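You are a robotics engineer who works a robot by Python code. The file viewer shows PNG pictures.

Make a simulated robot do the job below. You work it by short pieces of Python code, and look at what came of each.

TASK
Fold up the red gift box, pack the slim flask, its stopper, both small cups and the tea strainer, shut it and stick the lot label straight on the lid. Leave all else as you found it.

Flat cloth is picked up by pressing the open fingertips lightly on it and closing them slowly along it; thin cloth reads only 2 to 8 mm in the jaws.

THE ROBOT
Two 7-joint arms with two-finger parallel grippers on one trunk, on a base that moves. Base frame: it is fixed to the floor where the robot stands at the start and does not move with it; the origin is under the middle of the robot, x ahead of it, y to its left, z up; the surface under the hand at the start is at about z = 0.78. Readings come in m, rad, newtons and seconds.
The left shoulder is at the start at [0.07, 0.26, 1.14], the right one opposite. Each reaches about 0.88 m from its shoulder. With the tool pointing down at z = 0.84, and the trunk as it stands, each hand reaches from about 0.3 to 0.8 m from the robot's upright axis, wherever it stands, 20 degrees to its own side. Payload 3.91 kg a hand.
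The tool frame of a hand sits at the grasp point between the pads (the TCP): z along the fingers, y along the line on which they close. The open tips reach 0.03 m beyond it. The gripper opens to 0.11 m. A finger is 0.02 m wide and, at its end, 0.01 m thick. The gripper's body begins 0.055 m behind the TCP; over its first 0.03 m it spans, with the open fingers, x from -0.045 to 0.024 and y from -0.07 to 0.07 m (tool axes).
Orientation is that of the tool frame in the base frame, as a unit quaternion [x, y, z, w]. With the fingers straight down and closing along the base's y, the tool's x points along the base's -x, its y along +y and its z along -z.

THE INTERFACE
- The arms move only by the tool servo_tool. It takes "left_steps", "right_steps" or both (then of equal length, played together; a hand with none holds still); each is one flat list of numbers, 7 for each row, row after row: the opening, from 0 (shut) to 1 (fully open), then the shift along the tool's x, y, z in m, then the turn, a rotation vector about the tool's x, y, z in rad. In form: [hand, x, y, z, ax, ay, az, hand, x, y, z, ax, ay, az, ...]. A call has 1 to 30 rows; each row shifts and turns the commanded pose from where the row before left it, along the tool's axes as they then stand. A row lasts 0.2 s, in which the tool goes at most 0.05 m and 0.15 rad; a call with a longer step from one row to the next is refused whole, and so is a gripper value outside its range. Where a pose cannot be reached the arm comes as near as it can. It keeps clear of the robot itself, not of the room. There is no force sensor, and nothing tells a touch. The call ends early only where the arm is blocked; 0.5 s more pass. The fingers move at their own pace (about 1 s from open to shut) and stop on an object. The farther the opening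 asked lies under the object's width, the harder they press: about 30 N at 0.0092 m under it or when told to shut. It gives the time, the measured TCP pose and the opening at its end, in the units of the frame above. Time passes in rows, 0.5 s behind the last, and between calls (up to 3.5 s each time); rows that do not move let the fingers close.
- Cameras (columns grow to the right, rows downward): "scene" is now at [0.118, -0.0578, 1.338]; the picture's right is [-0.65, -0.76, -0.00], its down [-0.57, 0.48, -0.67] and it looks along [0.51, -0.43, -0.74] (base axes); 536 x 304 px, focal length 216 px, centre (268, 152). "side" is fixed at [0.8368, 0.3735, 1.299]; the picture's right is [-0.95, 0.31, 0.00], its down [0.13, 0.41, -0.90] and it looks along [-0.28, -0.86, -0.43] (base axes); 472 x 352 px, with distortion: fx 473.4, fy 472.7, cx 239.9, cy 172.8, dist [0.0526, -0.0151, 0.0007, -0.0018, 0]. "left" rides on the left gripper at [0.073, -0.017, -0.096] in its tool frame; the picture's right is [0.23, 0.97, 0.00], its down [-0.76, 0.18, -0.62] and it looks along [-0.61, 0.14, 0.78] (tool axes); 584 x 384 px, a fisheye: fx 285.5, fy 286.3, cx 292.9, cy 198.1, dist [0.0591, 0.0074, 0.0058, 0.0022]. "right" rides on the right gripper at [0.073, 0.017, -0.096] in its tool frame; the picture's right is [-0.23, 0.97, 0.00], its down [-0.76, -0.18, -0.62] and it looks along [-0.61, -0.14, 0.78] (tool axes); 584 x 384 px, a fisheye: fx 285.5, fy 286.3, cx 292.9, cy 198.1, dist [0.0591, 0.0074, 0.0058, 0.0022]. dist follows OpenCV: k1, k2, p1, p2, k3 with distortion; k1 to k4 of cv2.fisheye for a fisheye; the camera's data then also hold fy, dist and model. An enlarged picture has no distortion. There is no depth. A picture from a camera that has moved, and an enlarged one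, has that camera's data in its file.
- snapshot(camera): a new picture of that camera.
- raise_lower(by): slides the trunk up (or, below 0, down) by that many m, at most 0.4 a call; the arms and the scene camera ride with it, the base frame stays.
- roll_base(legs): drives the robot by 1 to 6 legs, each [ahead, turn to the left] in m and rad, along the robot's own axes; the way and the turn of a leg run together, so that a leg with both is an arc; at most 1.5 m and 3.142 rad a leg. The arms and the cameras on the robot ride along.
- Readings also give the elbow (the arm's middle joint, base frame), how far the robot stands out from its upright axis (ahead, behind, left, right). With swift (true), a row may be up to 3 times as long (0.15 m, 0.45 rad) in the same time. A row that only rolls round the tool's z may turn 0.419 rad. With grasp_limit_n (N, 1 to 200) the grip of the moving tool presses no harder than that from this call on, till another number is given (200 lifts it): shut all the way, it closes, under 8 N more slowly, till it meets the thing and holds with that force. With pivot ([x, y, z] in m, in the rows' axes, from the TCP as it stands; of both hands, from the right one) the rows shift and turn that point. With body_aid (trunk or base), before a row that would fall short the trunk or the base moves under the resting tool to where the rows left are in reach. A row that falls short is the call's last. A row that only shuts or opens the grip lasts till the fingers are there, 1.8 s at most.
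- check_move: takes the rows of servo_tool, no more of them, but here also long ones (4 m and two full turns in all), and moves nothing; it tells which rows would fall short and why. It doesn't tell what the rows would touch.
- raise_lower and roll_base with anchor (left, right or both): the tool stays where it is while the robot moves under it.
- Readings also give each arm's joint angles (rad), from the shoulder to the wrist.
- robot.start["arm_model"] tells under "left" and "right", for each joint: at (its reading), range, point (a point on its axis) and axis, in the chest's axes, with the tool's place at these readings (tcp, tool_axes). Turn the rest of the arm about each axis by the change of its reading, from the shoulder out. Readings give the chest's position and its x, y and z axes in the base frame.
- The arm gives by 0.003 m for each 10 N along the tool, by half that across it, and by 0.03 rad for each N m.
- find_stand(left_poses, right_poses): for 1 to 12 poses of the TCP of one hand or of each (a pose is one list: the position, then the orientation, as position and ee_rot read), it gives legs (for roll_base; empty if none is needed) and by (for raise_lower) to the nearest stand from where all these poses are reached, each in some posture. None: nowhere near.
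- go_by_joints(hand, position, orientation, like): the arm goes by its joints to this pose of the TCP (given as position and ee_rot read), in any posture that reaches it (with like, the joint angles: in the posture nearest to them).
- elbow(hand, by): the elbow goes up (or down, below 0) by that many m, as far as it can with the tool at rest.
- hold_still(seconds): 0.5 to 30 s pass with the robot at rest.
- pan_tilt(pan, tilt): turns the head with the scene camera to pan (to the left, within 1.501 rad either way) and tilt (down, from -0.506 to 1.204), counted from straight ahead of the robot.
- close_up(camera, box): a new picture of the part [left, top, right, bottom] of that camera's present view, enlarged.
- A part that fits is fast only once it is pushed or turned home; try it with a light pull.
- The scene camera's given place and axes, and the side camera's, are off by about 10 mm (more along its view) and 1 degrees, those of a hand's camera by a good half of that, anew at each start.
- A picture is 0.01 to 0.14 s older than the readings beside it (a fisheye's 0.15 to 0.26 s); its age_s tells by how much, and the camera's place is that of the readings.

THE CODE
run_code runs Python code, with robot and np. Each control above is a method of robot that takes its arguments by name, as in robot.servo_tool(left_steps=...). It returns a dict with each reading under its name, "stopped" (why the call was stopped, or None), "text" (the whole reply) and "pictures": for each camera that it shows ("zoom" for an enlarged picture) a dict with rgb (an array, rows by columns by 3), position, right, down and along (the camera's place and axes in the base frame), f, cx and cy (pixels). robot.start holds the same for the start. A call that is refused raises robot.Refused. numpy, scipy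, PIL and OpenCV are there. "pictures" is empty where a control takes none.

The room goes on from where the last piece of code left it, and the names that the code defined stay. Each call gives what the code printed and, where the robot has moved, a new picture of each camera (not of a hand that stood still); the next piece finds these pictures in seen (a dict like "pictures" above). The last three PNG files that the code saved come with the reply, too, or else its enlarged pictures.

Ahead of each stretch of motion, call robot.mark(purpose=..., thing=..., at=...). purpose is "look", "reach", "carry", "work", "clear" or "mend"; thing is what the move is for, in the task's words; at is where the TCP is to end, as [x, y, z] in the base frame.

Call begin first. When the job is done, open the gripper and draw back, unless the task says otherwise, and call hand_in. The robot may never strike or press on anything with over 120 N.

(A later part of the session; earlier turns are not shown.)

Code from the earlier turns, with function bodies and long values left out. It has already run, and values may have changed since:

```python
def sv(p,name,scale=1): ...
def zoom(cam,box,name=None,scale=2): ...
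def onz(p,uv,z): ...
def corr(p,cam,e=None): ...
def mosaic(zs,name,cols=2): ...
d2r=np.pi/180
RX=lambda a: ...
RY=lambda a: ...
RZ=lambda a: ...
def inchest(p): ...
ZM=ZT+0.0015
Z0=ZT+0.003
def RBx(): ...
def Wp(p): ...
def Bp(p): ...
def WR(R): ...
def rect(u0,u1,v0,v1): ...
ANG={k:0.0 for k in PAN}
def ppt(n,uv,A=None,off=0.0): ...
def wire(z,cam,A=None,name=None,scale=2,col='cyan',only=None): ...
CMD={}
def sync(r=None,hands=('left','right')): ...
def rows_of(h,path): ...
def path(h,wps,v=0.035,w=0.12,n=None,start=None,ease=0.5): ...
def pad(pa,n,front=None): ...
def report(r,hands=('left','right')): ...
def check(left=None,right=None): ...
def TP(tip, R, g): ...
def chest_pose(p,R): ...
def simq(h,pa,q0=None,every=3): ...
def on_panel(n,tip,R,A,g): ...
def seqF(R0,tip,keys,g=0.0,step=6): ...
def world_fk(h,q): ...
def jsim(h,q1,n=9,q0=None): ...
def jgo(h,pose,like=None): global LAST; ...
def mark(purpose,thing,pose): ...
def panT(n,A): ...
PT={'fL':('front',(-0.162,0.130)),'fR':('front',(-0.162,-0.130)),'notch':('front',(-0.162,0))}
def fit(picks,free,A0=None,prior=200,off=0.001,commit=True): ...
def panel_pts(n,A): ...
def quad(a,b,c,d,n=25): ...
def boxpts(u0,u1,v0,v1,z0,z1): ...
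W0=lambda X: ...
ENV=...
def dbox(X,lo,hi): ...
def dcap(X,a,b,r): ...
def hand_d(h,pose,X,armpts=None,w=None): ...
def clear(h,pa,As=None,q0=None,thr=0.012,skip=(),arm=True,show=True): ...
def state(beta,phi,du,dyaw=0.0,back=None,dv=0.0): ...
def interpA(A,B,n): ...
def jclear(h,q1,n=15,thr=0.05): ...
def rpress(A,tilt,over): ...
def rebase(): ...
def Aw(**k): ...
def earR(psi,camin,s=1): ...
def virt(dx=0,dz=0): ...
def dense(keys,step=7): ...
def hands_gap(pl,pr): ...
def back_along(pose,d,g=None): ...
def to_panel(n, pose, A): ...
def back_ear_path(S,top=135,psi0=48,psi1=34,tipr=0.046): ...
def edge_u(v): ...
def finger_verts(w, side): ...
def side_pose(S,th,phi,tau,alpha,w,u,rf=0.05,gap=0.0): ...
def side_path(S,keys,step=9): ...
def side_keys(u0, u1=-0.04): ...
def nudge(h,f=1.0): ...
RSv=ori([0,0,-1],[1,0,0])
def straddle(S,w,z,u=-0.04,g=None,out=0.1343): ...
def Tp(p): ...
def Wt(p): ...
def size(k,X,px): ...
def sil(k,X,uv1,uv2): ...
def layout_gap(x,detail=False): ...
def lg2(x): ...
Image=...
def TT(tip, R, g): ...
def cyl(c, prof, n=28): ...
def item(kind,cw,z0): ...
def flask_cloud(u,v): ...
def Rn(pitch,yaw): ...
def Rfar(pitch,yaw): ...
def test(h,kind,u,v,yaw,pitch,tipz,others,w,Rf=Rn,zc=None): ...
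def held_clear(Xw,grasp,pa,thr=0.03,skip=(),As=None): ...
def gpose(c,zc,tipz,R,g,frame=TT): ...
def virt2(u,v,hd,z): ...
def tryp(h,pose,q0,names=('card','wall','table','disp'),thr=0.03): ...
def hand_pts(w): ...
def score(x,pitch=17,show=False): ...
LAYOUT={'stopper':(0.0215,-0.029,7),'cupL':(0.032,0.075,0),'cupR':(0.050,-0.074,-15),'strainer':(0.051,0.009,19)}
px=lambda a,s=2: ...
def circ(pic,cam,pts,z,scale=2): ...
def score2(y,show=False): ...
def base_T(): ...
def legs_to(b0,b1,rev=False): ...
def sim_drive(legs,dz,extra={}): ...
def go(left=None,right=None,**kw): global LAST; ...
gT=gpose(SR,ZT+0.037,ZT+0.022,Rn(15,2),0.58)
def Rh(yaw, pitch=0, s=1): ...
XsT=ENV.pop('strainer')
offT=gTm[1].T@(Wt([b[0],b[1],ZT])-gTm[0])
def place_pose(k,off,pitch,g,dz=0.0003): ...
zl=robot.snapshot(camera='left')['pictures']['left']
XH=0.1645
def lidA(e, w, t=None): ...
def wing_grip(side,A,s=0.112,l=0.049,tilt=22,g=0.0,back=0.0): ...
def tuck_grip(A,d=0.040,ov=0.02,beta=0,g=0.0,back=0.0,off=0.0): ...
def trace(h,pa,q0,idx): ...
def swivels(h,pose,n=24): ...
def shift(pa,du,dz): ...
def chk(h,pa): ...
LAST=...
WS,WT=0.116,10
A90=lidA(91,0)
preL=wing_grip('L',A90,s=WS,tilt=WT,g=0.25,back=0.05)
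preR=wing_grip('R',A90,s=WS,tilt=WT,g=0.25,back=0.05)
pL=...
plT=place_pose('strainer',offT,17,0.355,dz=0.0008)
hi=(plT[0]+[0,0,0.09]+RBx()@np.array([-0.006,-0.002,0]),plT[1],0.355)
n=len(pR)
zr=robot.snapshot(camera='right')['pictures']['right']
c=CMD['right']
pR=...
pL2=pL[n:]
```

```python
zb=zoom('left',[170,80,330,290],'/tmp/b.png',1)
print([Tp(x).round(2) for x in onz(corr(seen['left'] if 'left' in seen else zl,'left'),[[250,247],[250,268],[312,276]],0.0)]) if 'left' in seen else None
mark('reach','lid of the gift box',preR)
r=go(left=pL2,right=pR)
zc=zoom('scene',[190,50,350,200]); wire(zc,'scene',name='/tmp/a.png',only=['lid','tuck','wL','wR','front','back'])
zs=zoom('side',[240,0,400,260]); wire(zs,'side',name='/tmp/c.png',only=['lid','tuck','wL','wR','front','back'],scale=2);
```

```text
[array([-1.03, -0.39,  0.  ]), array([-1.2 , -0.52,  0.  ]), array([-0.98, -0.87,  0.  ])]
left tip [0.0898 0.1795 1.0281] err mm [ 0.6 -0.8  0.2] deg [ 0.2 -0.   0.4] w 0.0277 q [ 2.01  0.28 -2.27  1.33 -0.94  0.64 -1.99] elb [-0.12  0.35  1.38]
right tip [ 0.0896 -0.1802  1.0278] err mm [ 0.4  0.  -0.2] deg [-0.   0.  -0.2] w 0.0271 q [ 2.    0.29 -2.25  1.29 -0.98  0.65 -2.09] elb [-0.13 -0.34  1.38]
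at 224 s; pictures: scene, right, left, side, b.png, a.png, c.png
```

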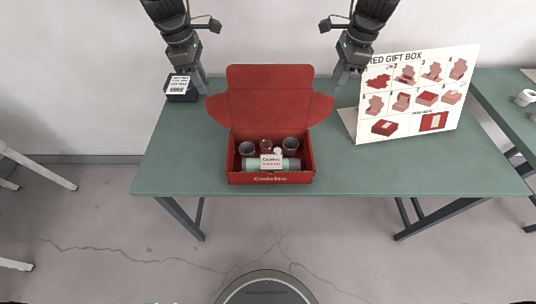

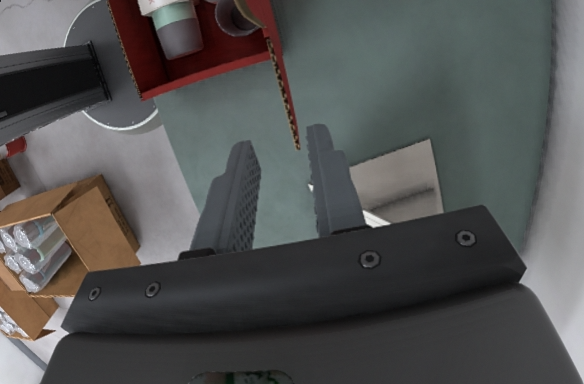

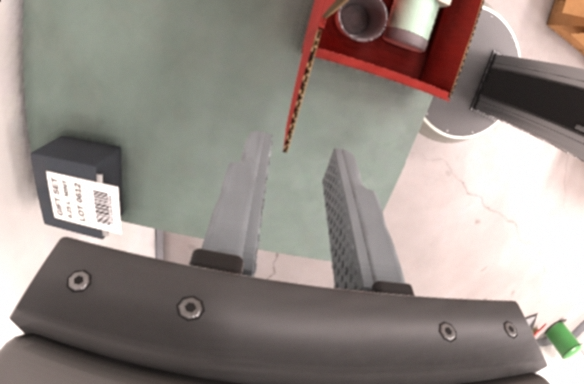

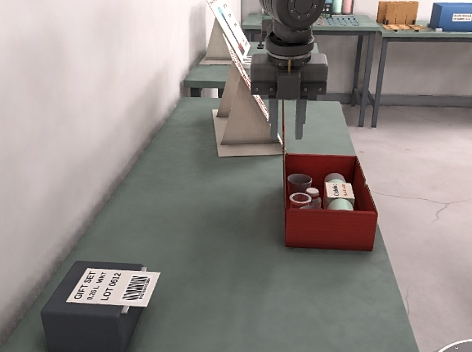

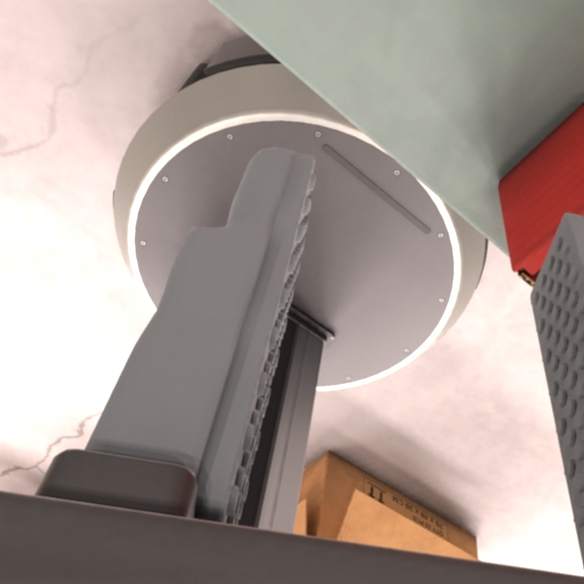

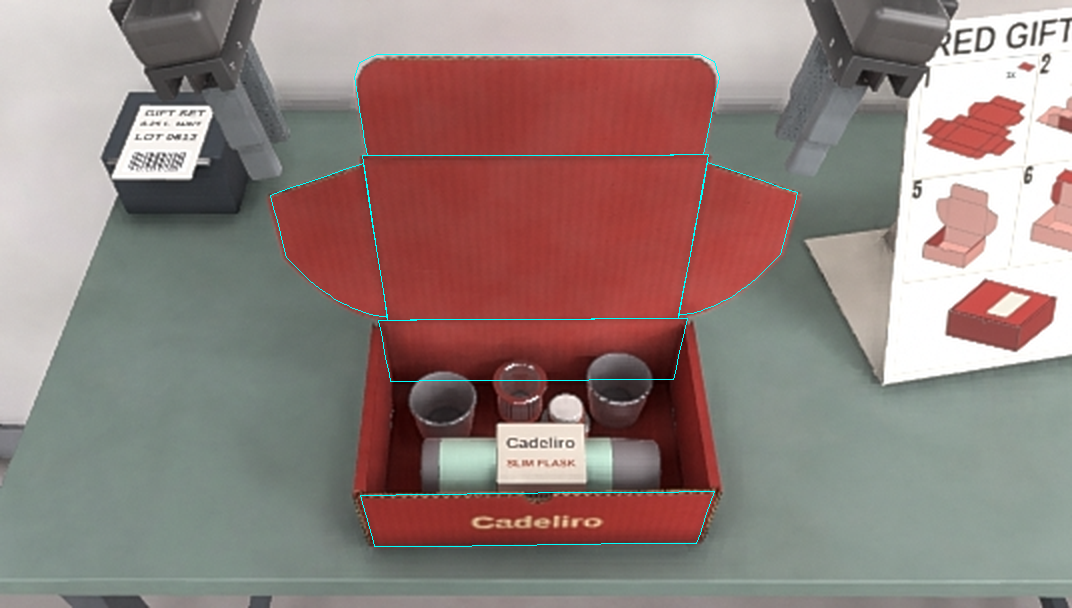

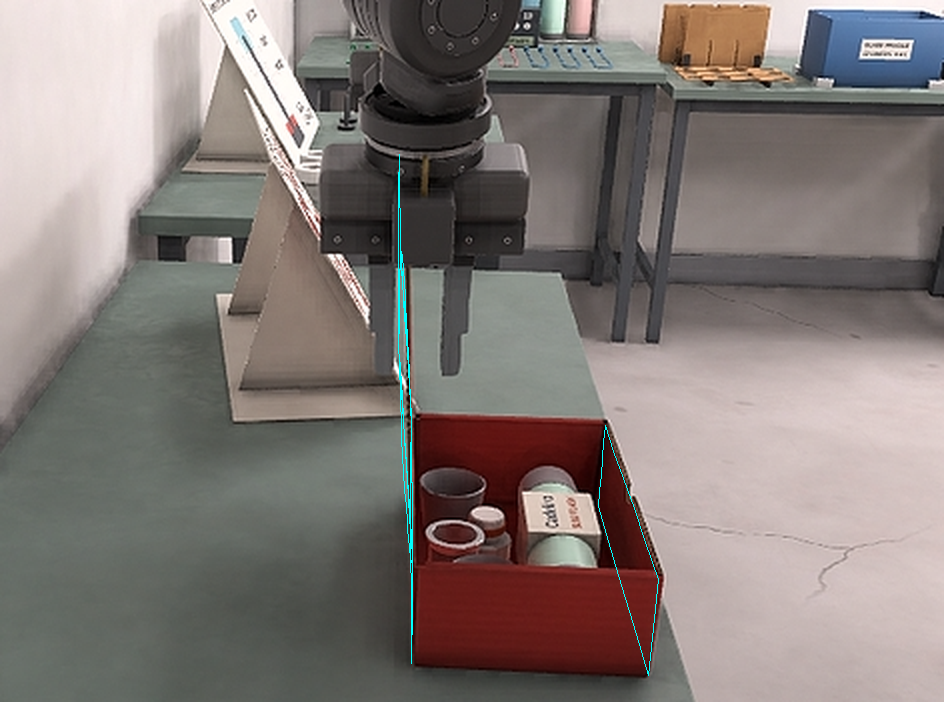

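```python
mark('reach','lid of the gift box',preR)
r=robot.raise_lower(by=1.295-LAST['chest position'][2],anchor='both'); LAST=r; print(r['stopped']); report(r)
r=robot.roll_base(legs=[[-0.085,0]],anchor='both'); LAST=r; print(r['stopped'],base_T(),r['chest position']); report(r)
g_=(CMD['left'][2],CMD['right'][2]); sync()
zl=zoom('left',[240,0,380,170]); zr=zoom('right',[220,0,360,170]); mosaic([zl,zr],'/tmp/a.png')
a=wire(zl,'left',only=['lid','tuck','wL','back','outL'],scale=1); b=wire(zr,'right',only=['lid','tuck','wR','back','outR'],scale=1)
im=Image.new('RGB',(a.width*2,a.height)); im.paste(a,(0,0)); im.paste(b,(a.width,0)); im.save('/tmp/b.png')
```

```text
None
left tip [0.091  0.1808 1.0264] err mm [ 1.8  0.5 -1.5] deg [0.2 0.1 0.4] w 0.0277 q [ 1.91  0.29 -2.26  1.33 -0.91  0.55 -2.  ] elb [-0.11  0.35  1.4 ]
right tip [ 0.0905 -0.1793  1.0282] err mm [1.4 0.9 0.2] deg [ 0.   0.1 -0.3] w 0.0271 q [ 1.9   0.3  -2.24  1.28 -0.95  0.56 -2.08] elb [-0.12 -0.34  1.39]
None [-0.5696  0.0077 -0.2183] [-0.1756, -0.1742, 1.2953]
left tip [0.091  0.1807 1.0266] err mm [ 1.8  0.4 -1.3] deg [0.2 0.1 0.4] w 0.0277 q [ 1.78  0.02 -2.52  0.68 -0.84  0.96 -2.17] elb [-0.17  0.26  1.35]
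right tip [ 0.0903 -0.1797  1.0279] err mm [ 1.1  0.4 -0.1] deg [ 0.   0.1 -0.3] w 0.0271 q [ 1.76  0.   -2.56  0.6  -0.85  1.03 -2.24] elb [-0.18 -0.24  1.34]
tile 584 584
at 228 s; pictures: scene, side, a.png, b.png
```

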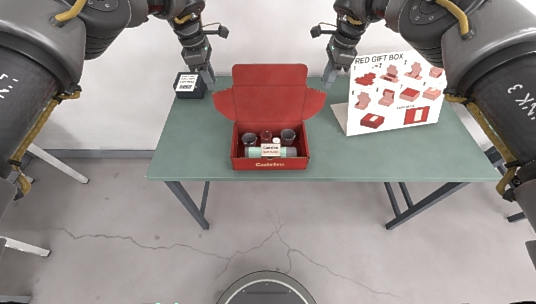

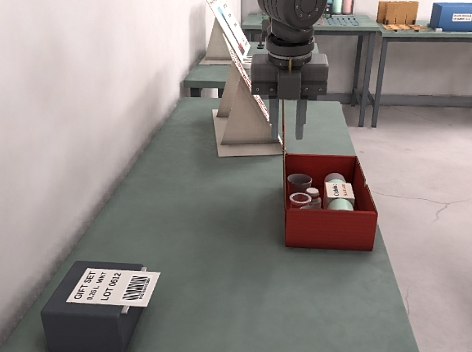

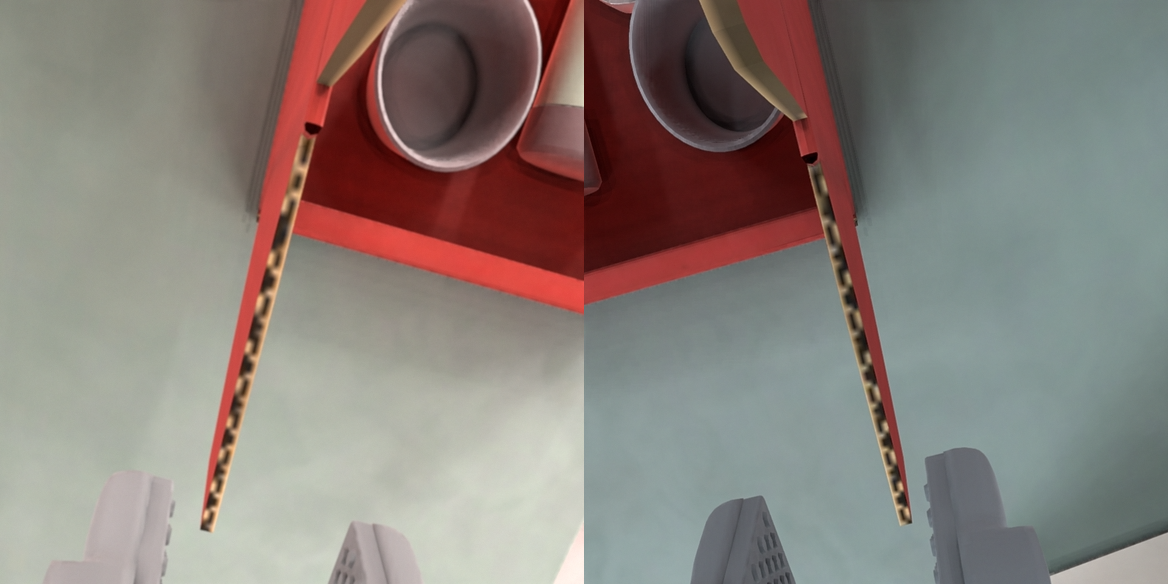

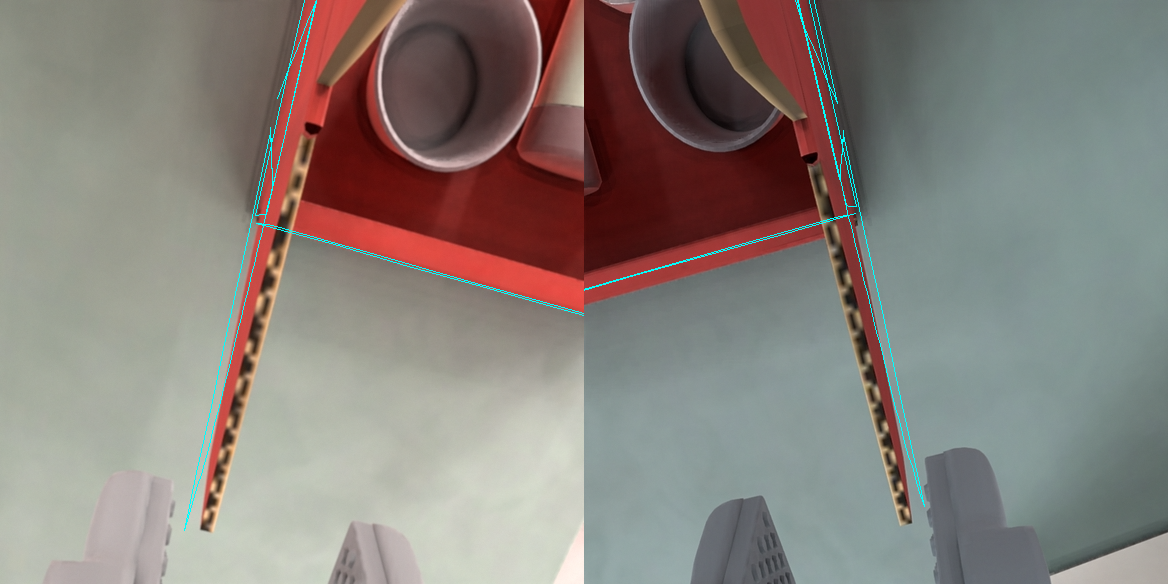

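```python
A=fit([(zl,'left',1,{'wL1':(207,528),'lL':(313,130)}),(zr,'right',1,{'wR1':(321,522),'lR':(226,160)})],['lid','wL','wR','dv'],off=0.0,commit=False)
ANG['lid']=A['lid']; e0=180-ANG['back']-ANG['lid']; print('e0',e0)
A0=lidA(e0-0.5,0)
gL=wing_grip('L',A0,s=WS,tilt=WT,g=0.22); gR=wing_grip('R',A0,s=WS,tilt=WT,g=0.22)
pL1=path('left',[wing_grip('L',A0,s=WS,tilt=WT,g=0.25,back=0.025),gL],v=0.018); pR1=path('right',[wing_grip('R',A0,s=WS,tilt=WT,g=0.25,back=0.025),gR],v=0.018)
Ak=dense([A0,lidA(e0-2,50),lidA(89,88),lidA(83,95)],step=6)
pL2=[wing_grip('L',A,s=WS,tilt=WT) for A in Ak]; pR2=[wing_grip('R',A,s=WS,tilt=WT) for A in Ak]
Ak3=dense([lidA(83,95),lidA(42,95)],step=4)
pL3=[wing_grip('L',A,s=WS,tilt=WT) for A in Ak3]; pR3=[wing_grip('R',A,s=WS,tilt=WT) for A in Ak3]
print(len(pL1),len(pL2),len(pL3))
AA=[ANG]*len(pL1)+Ak+Ak3
clear('left',pL1+pL2+pL3,AA,thr=0.025,skip=[('finger','wL')]); clear('right',pR1+pR2+pR3,AA,thr=0.025,skip=[('finger','wR')]); hands_gap(pL1+pL2+pL3,pR1+pR2+pR3)
check(left=pL1+pL2+pL3,right=pR1+pR2+pR3);
```

```text
rms 2.31 lid -1.6±0.0, wL 0.0±0.2, wR 0.4±0.2, dv -1.8±0.2
e0 93.60526657419013
5 18 11
left 34 rows; ik err 0.004 cam-tuck 13@4
   qmin [ 1.35 -0.05 -2.57  0.48 -1.37 -1.32 -2.26] qmax [ 1.75  0.25 -1.8   1.82 -0.83  1.07  0.36]
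right 34 rows; ik err 0.012 cam-tuck 13@4
   qmin [ 1.38 -0.06 -2.57  0.37 -1.29 -1.34 -2.39] qmax [ 1.7   0.31 -1.77  1.86 -0.88  1.13 -0.01]
gap between hands 103 mm
left hand would fall short: row 3, 4 (row 3: joint 3 at its end (1 is at the shoulder); short by 0.012 m and 0.017 rad; another posture of the arm reaches the last pose; with body_aid the robot looks for a place from which the rows are in reach)
right hand would fall short: row 1, 2, 3, 4 (row 1: joint 3 at its end (1 is at the shoulder); short by 0.003 m and 0.0 rad; another posture of the arm reaches the last pose; with body_aid the robot looks for a place from which the rows are in reach)
at 228 s; pictures: scene, side
```

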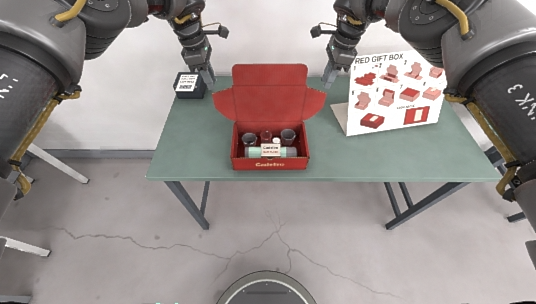

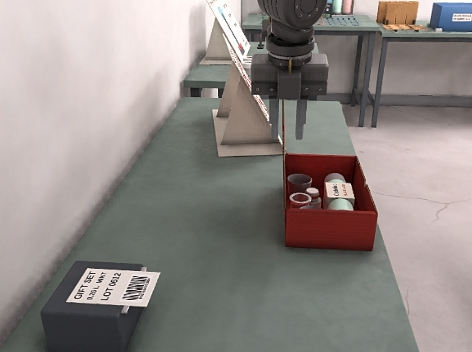

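```python
A0=lidA(87,0)
gL=wing_grip('L',A0,s=WS,tilt=WT,g=0.46); gR=wing_grip('R',A0,s=WS,tilt=WT,g=0.46)
pL1=path('left',[wing_grip('L',lidA(88,0),s=WS,tilt=WT,g=0.46,back=0.032),gL],v=0.015); pR1=path('right',[wing_grip('R',lidA(88,0),s=WS,tilt=WT,g=0.46,back=0.032),gR],v=0.015)
Ak=dense([A0,lidA(87,50),lidA(87,88),lidA(83,95)],step=6)
pL2=[wing_grip('L',A,s=WS,tilt=WT) for A in Ak]; pR2=[wing_grip('R',A,s=WS,tilt=WT) for A in Ak]
AA=[ANG]*len(pL1)+Ak+Ak3
clear('left',pL1,thr=0.025); clear('right',pR1,thr=0.025)
clear('left',pL2+pL3,Ak+Ak3,thr=0.025,skip=[('finger','wL')])
print([round(p[2],2) for p in pL1])
check(left=pL1+pL2+pL3,right=pR1+pR2+pR3);
```

```text
left 5 rows; ik err 0.0 finger-wL 8@3; cam-tuck 8@4
   qmin [ 1.72  0.06 -2.43  0.75 -0.92  0.62 -2.22] qmax [ 1.79  0.12 -2.27  0.86 -0.88  0.86 -2.19]
right 5 rows; ik err 0.0 finger-wR 8@4; cam-tuck 8@4
   qmin [ 1.7   0.05 -2.47  0.67 -0.93  0.67 -2.3 ] qmax [ 1.76  0.11 -2.29  0.78 -0.9   0.92 -2.27]
left 29 rows; ik err 0.0 cam-tuck 15@0
   qmin [ 1.36  0.15 -2.25  0.93 -1.37 -1.32 -2.09] qmax [ 1.73  0.28 -1.82  1.82 -0.9   0.56  0.38]
[0.33, 0.46, 0.46, 0.46, 0.46]
every row is in reach
at 228 s; pictures: scene, side
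```

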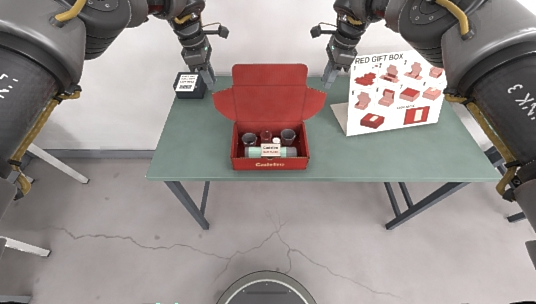

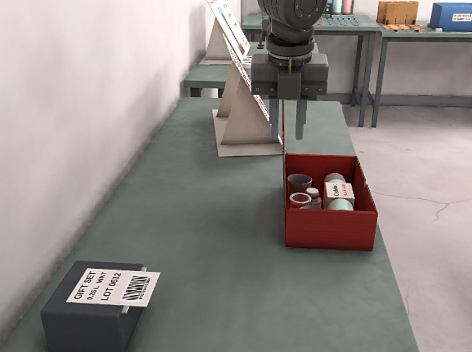

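```python
pL1=[(a,b,0.46) for a,b,c in path('left',[wing_grip('L',lidA(88,0),s=WS,tilt=WT,g=0.46,back=0.032),gL],n=7)]
pR1=[(a,b,0.46) for a,b,c in path('right',[wing_grip('R',lidA(88,0),s=WS,tilt=WT,g=0.46,back=0.032),gR],n=7)]
mark('reach','wings of the lid',gR)
r=go(left=pL1+[gL[:2]+(0.46,),gL[:2]+(0.0,)],right=pR1+[gR[:2]+(0.46,),gR[:2]+(0.0,)])
ANG.update(A0)
zc=zoom('scene',[190,40,350,190]); wire(zc,'scene',name='/tmp/a.png',only=['lid','tuck','wL','wR','front','back']);
```

```text
left tip [0.0783 0.1724 0.9785] err mm [-2.2  0.9 -0.1] deg [ 0.1 -0.3  0.1] w 0.0019 q [ 1.71  0.13 -2.26  0.86 -0.92  0.6  -2.22] elb [-0.17  0.3   1.33]
right tip [ 0.0793 -0.1721  0.979 ] err mm [-1.  -0.6  0.4] deg [-0.1  0.  -0. ] w 0.002 q [ 1.7   0.11 -2.29  0.77 -0.93  0.67 -2.3 ] elb [-0.18 -0.27  1.33]
at 231 s; pictures: scene, right, left, side, a.png
```

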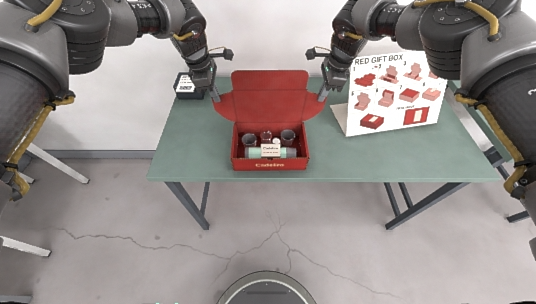

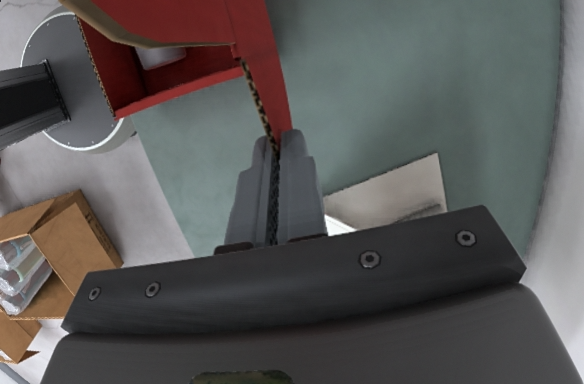

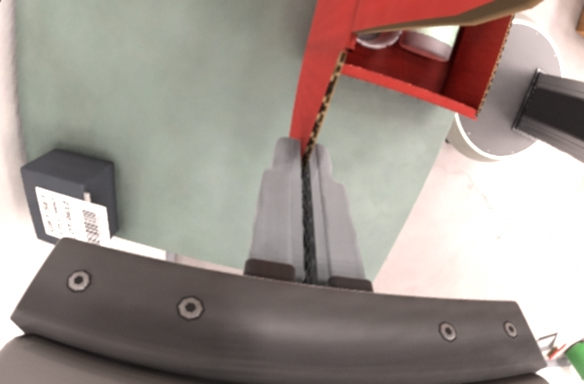

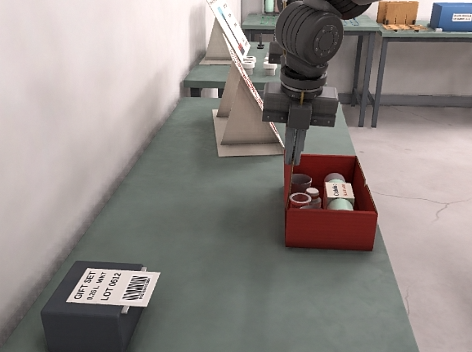

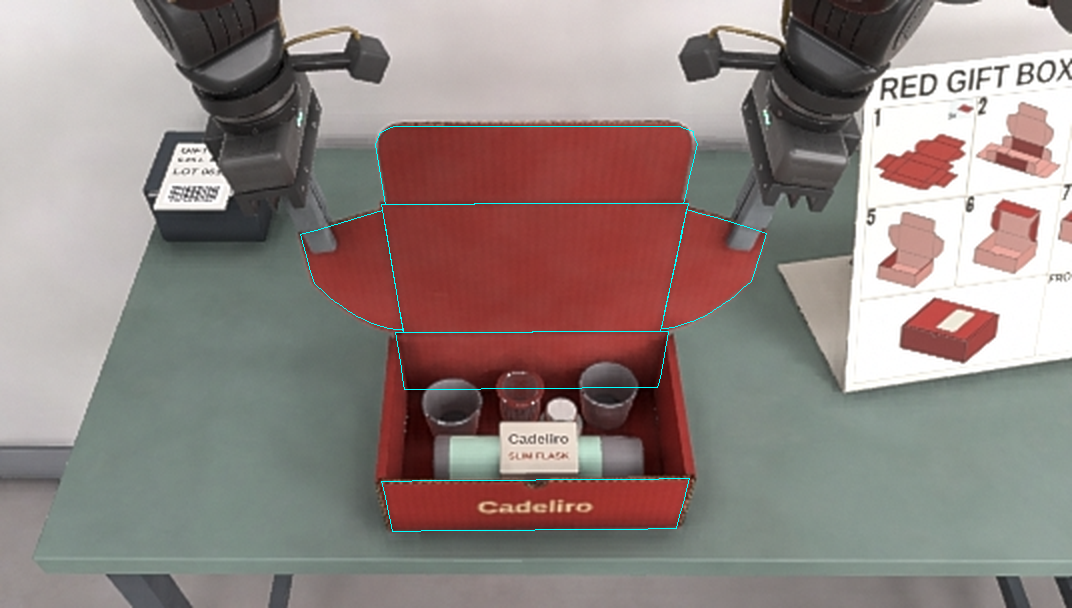

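```python
mark('work','wings of the lid',pR2[-1])
r=go(left=pL2,right=pR2); ANG.update(Ak[-1])
zc=zoom('scene',[205,55,335,185]); wire(zc,'scene',name='/tmp/a.png',only=['lid','tuck','wL','wR','front','back','topL','topR'])
zs=zoom('side',[250,40,400,260]); wire(zs,'side',name='/tmp/b.png',only=['lid','tuck','wL','front','back'])
zl=zoom('left',[200,0,400,190]); zr=zoom('right',[180,0,380,190])
a=wire(zl,'left',only=['lid','tuck','wL','back','topL'],scale=1); b=wire(zr,'right',only=['lid','tuck','wR','back','topR'],scale=1)
im=Image.new('RGB',(a.width*2,a.height)); im.paste(a,(0,0)); im.paste(b,(a.width,0)); im.save('/tmp/c.png')
```

```text
left tip [0.0232 0.1185 0.9711] err mm [-0.5  0.4 -0.8] deg [-0.1  0.1 -0.1] w 0.0019 q [ 1.6   0.2  -1.78  1.34 -1.27 -0.2  -0.33] elb [-0.17  0.31  1.3 ]
right tip [ 0.0241 -0.1177  0.9719] err mm [ 0.4  0.4 -0. ] deg [0.1 0.1 0.2] w 0.002 q [ 1.59  0.23 -1.77  1.34 -1.26 -0.21 -0.4 ] elb [-0.19 -0.31  1.3 ]
at 235 s; pictures: scene, right, left, side, a.png, b.png, c.png
```

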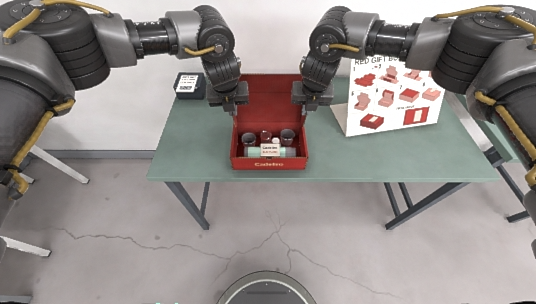

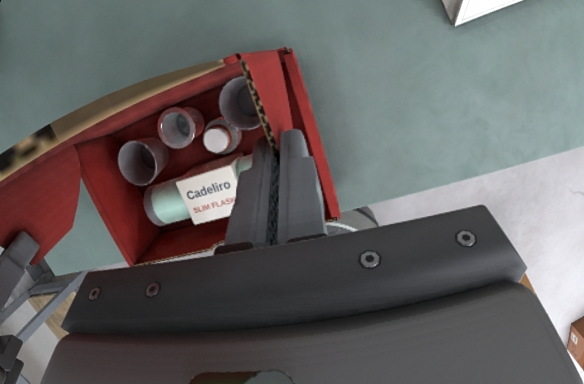

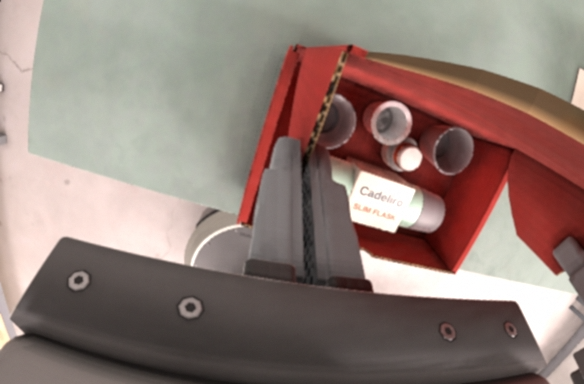

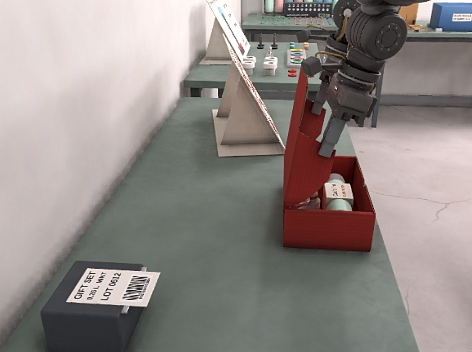

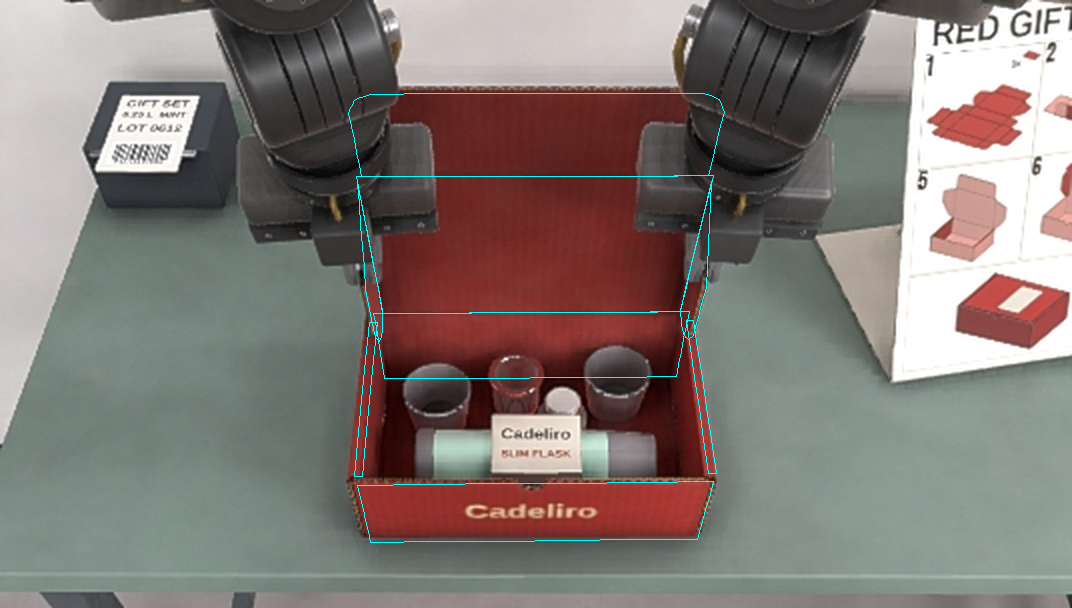

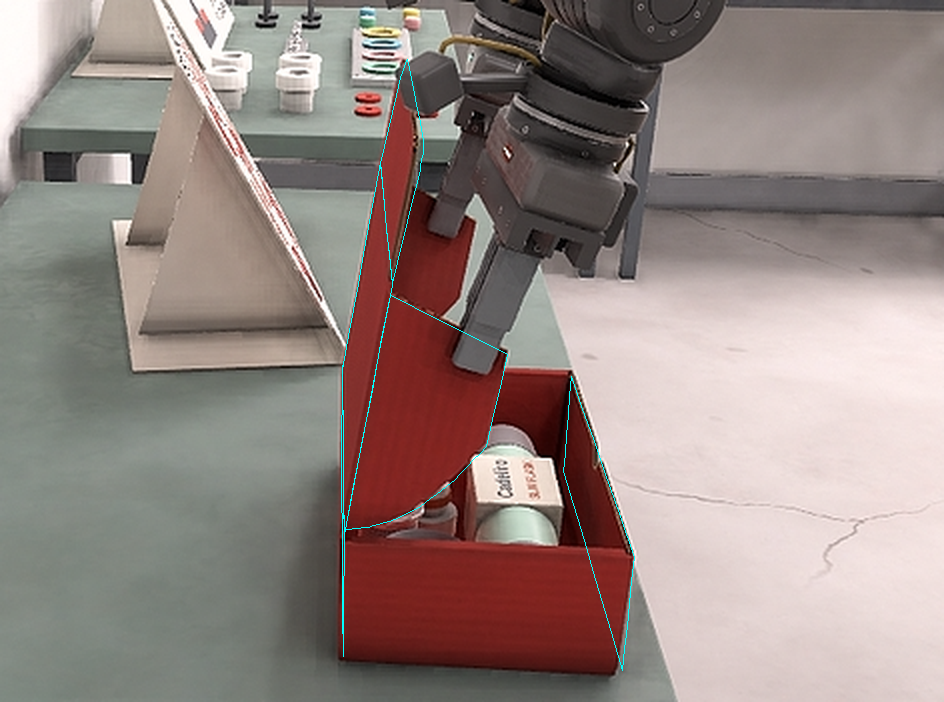

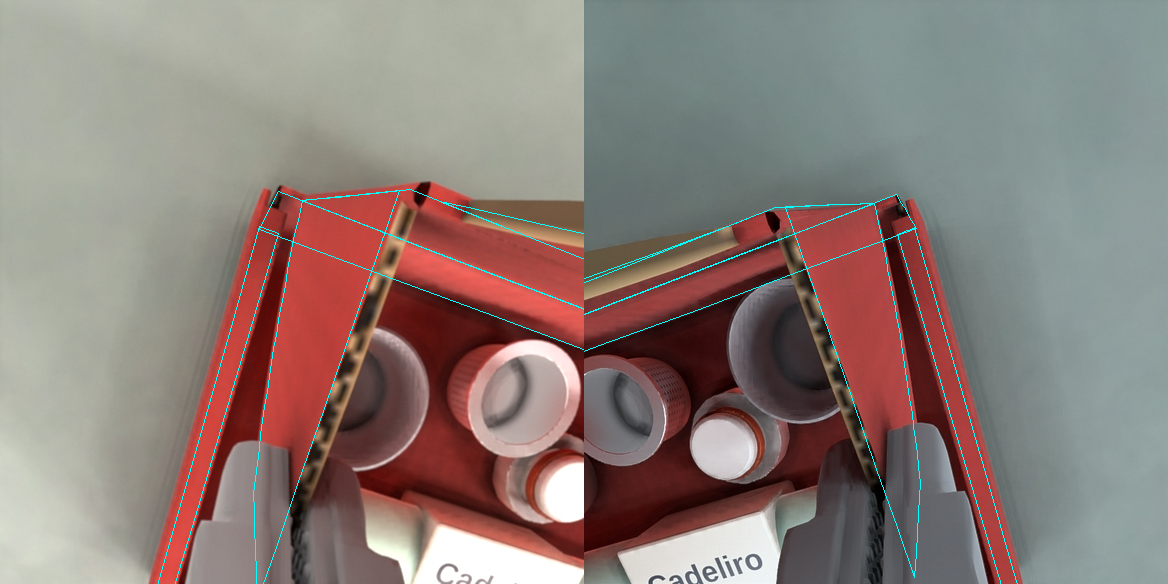

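```python
A=fit([(zc,'scene',2,{'fL':(356,482),'fR':(709,479),'notch':(532,480)}),(zs,'side',2,{'oLF':(629,552),'oLB':(342,541),'oLF0':(613,672),'oRF':(568,372),'lL':(391,284),'wL1':(507,351)}),(zl,'left',1,{'lL':(423,194),'bL':(280,190)}),(zr,'right',1,{'lR':(189,221),'bR':(314,200)})],['du','dv','dyaw','lid','back','front'],off=0.0,commit=False)
```

```text
rms 2.71 du 4.5±0.6, dv 0.1±0.2, dyaw -0.3±0.1, lid 5.6±0.5, back 91.5±0.5, front 90.8±0.9
at 235 s; pictures: none, as the robot has not moved
```

```python
ANG.update(du=4.2,dv=0.5,dyaw=-0.5,back=91.2,front=91); ANG['lid']=180-91.2-83; rebase()
tl,Rl=to_panel('lid',CMD['left'],ANG); tr,Rr=to_panel('lid',CMD['right'],ANG); print(tl-[XH,0,ZM],tr-[XH,0,ZM])
Ak3=dense([lidA(83,95),lidA(42,95)],step=3.5)
pL3=[on_panel('lid',tl,Rl,A,0) for A in Ak3]; pR3=[on_panel('lid',tr,Rr,A,0) for A in Ak3]
rr=robot.check_move(left_steps=rows_of('left',pL3),right_steps=rows_of('right',pR3)); print(rr['text']); assert 'every row' in rr['text']
mark('work','lid of the gift box',pR3[-1])
r=go(left=pL3,right=pR3); ANG.update(Ak3[-1])
zs=zoom('side',[260,90,420,260]); wire(zs,'side',name='/tmp/b.png',only=['lid','tuck','wL','front','back','outL'])
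zl=zoom('left',[130,0,460,260]); zr=zoom('right',[120,0,450,260]); mosaic([zl,zr],'/tmp/c.png')
zc=zoom('scene',[205,75,335,185]); wire(zc,'scene',name='/tmp/a.png',only=['lid','tuck','front','back','topL','topR']);
```

```text
[0.1161 0.1179 0.0495] [ 0.1158 -0.1186  0.0475]
every row is in reach
left tip [-0.0384  0.1178  0.9038] err mm [-0.8 -0.   0.2] deg [ 0.3  0.2 -0.3] w 0.0019 q [ 1.36  0.17 -2.04  1.8  -1.35 -1.32  0.34] elb [-0.19  0.3   1.2 ]
right tip [-0.0365 -0.1183  0.9062] err mm [-0.5  0.3  1.2] deg [-0.3 -0.1  0.1] w 0.002 q [ 1.38  0.26 -2.07  1.86 -1.07 -1.34  0.05] elb [-0.2  -0.32  1.21]
tile 584 584
at 237 s; pictures: scene, right, left, side, b.png, c.png, a.png
```

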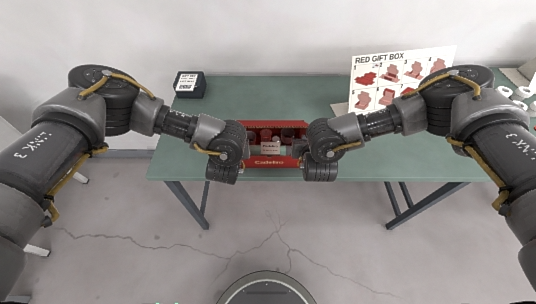

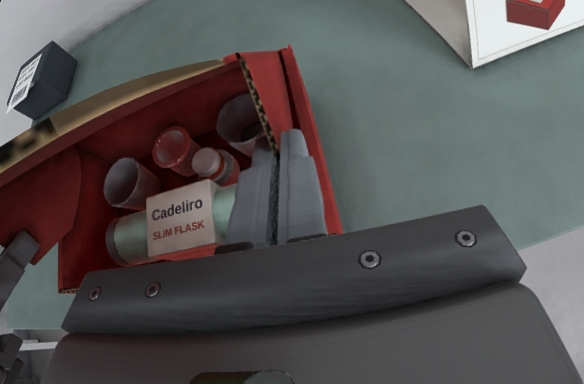

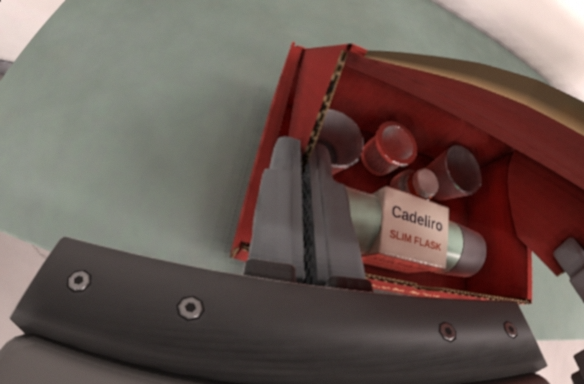

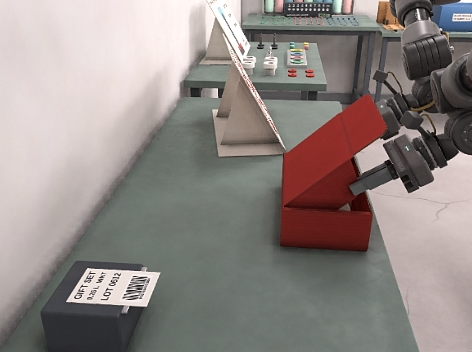

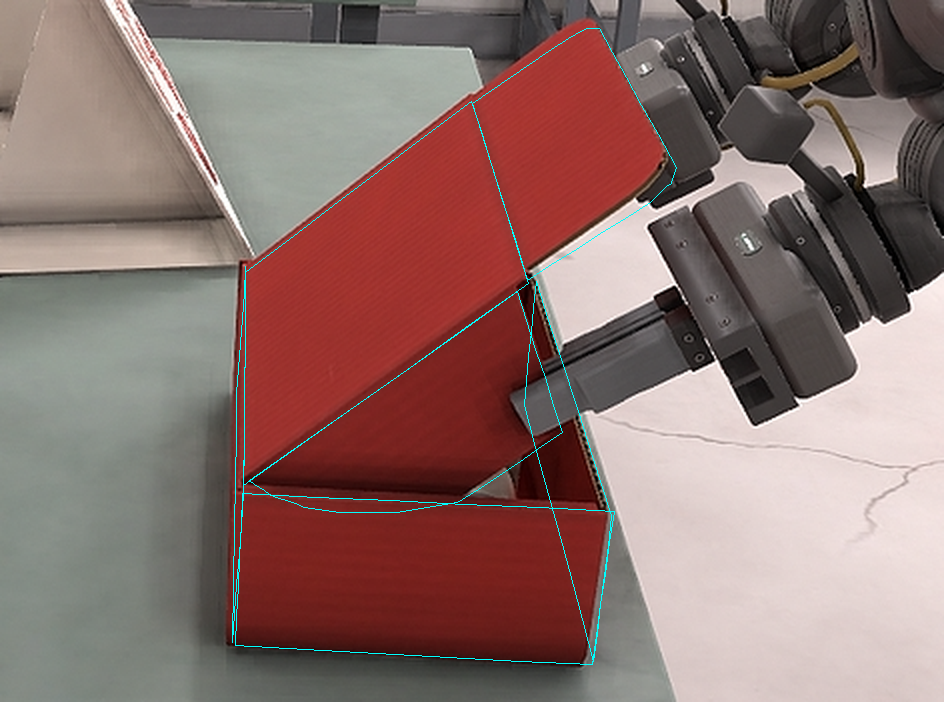

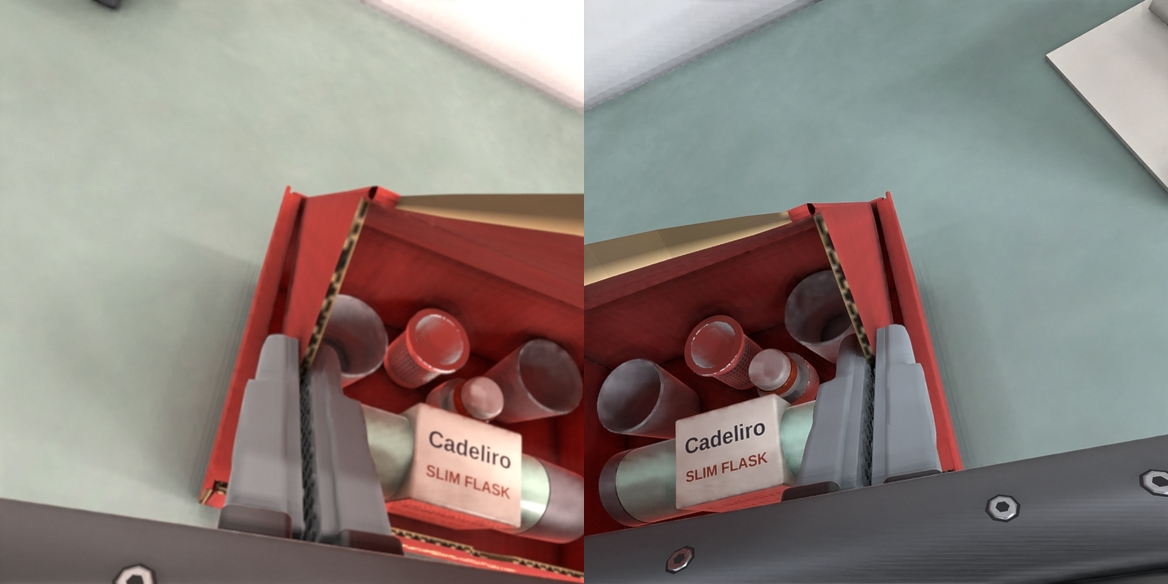

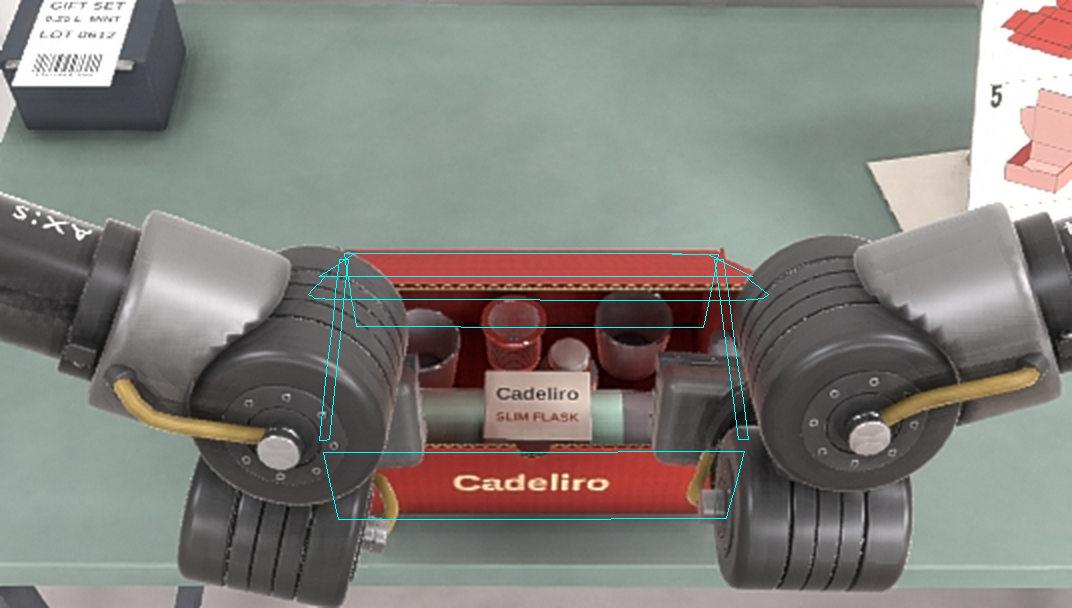

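```python
PT['tM']=('tuck',(0.398,0.0)); PT['tL2']=('tuck',(0.398,0.103)); PT['tR2']=('tuck',(0.398,-0.103))
A=fit([(zc,'scene',2,{'notch':(532,445),'tM':(535,288),'oRB':(722,250),'oLB':(340,250)}),(zs,'side',2,{'lL':(528,272),'lR':(470,97),'hL':(245,481),'oLB':(233,489),'oLF':(607,508),'oLF0':(585,661),'tL':(664,166),'tR':(586,22),'wL2':(459,499)}),(zl,'left',1,{'lL':(374,192),'oLB':(291,188),'oLF':(205,498)}),(zr,'right',1,{'lR':(227,207),'oRB':(303,194)})],['du','dv','dyaw','lid','back','front','tuck'],off=0.0,commit=False)
print(180-A['back']-A['lid'])
zs2=zoom('side',[275,120,385,230]); wire(zs2,'side',A=A,name='/tmp/b.png',only=['lid','tuck','wL','front','back','outL','outR'])
wire(zc,'scene',A=A,name='/tmp/a.png',only=['lid','tuck','front','back','topL','topR']);
```

```text
rms 2.15 du 2.1±0.4, dv -1.0±0.3, dyaw -0.0±0.1, lid 42.9±0.7, back 94.0±0.6, front 93.4±1.2, tuck 0.8±0.6
43.09998480909665
at 237 s; pictures: b.png, a.png
```

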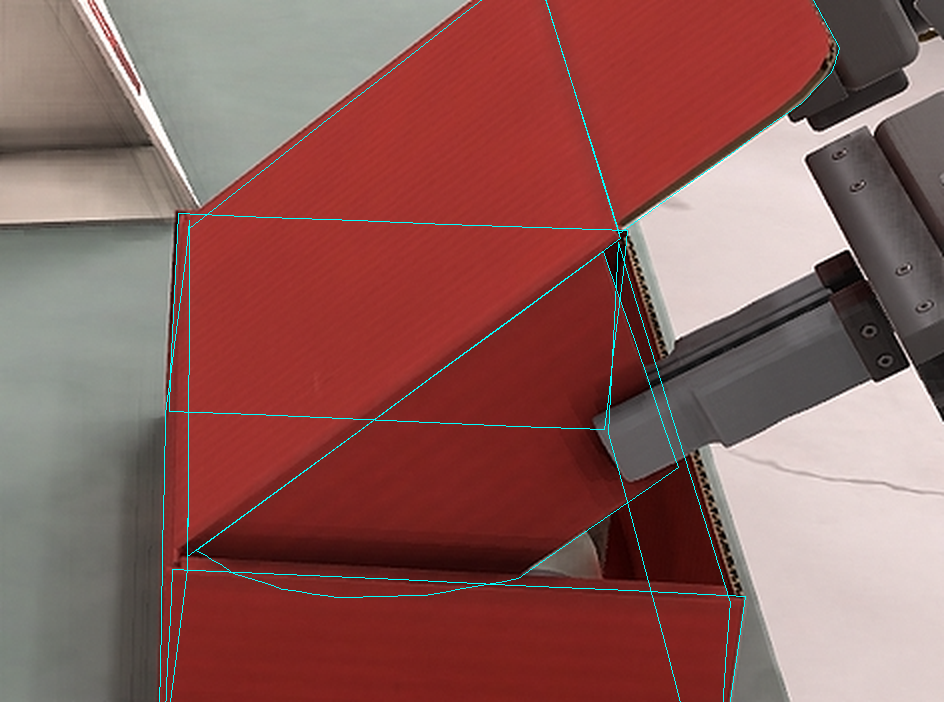

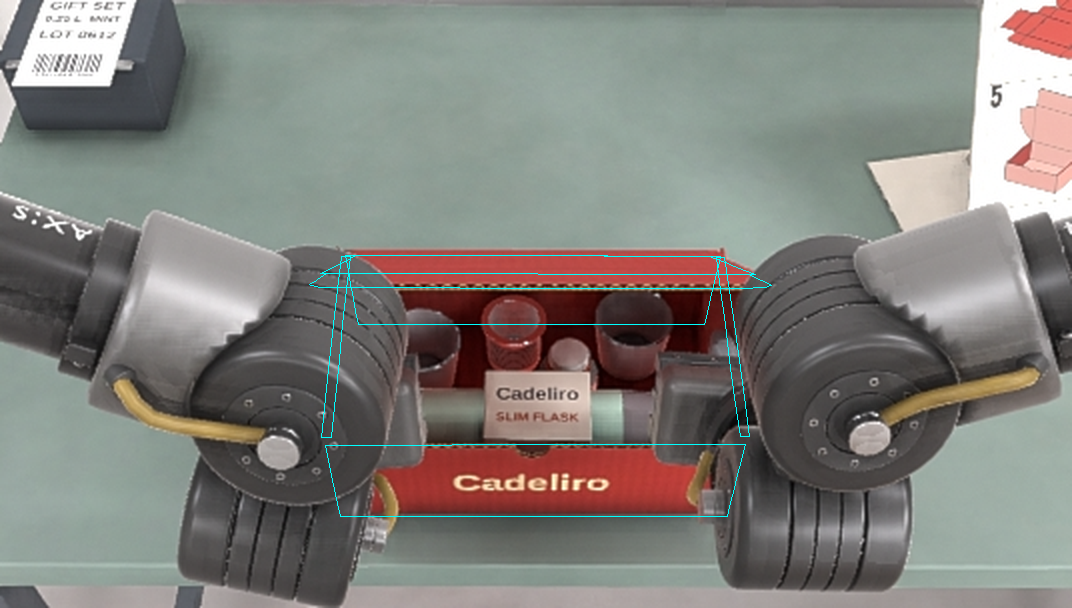

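```python
ANG.update(A); ANG.update(wL=93,wR=91); rebase()
c=CMD['right']; vv=RBx()[:,1]
o1=(c[0]-0.002*vv,c[1],0.17)
b1=back_along(o1,0.033)
b2=(b1[0]-0.05*vv+[0,0,0.005],RZ(14)@b1[1],0.22)
preTk=tuck_grip(ANG,d=0.05,beta=-8,g=0.25,back=0.05)
from scipy.spatial.transform import Rotation as Rot, Slerp
def mixR(a,b,f): return Slerp([0,1],Rot.from_matrix([a,b]))(f).as_matrix()
print('turn',Rot.from_matrix(b2[1].T@preTk[1]).magnitude()/d2r, Bp(preTk[0]),Bp(b2[0]))
mid=(Wp([-0.085,-0.205,0.975]),mixR(b2[1],preTk[1],0.5),0.25)
pR=[o1,o1]+path('right',[b1,b2,mid,preTk],v=0.03,w=0.135,start=o1)
print(len(pR)); q=clear('right',pR,thr=0.03); print(q.round(2)); hands_gap([CMD['left']],pR)
trace('right',pR,LAST['right_joint angles'],(0,4,8,12,16))
check(right=pR);
```

```text
turn 126.7417505640597 [-0.0658 -0.1782  0.9964] [-0.0915 -0.1688  0.9434]
25
right 25 rows; ik err 0.0 finger-wR 3@2; cam-tuck 18@0; finger-outR 30@0; finger-tuck 30@24; finger-topR 30@0
   qmin [ 1.    0.27 -2.57  1.14 -1.35 -1.49 -1.4 ] qmax [ 1.56  0.92 -1.51  2.1   0.54  1.27  0.14]
[ 1.    0.69 -1.51  1.14 -0.08  1.27  0.14]
gap between hands 103 mm
   0 [ 1.3  0.4 -2.   1.9 -0.8 -1.4 -0.4] elb [-0.15 -0.36  1.18]
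   4 [ 1.5  0.4 -2.6  2.1  0.5 -1.3 -1.2] elb [-0.14 -0.39  1.26]
   8 [ 1.4  0.9 -2.   2.1 -0.1 -0.7 -1. ] elb [-0.23 -0.52  1.23]
   12 [ 1.4  1.  -1.8  1.9 -0.3 -0.1 -0.7] elb [-0.26 -0.54  1.23]
   16 [ 1.3  0.9 -1.7  1.6 -0.4  0.5 -0.5] elb [-0.26 -0.54  1.21]
   24 [ 1.   0.7 -1.4  1.1 -0.4  1.3 -0.1] elb [-0.23 -0.47  1.12] worst 0.000
every row is in reach
at 237 s; pictures: scene, side
```

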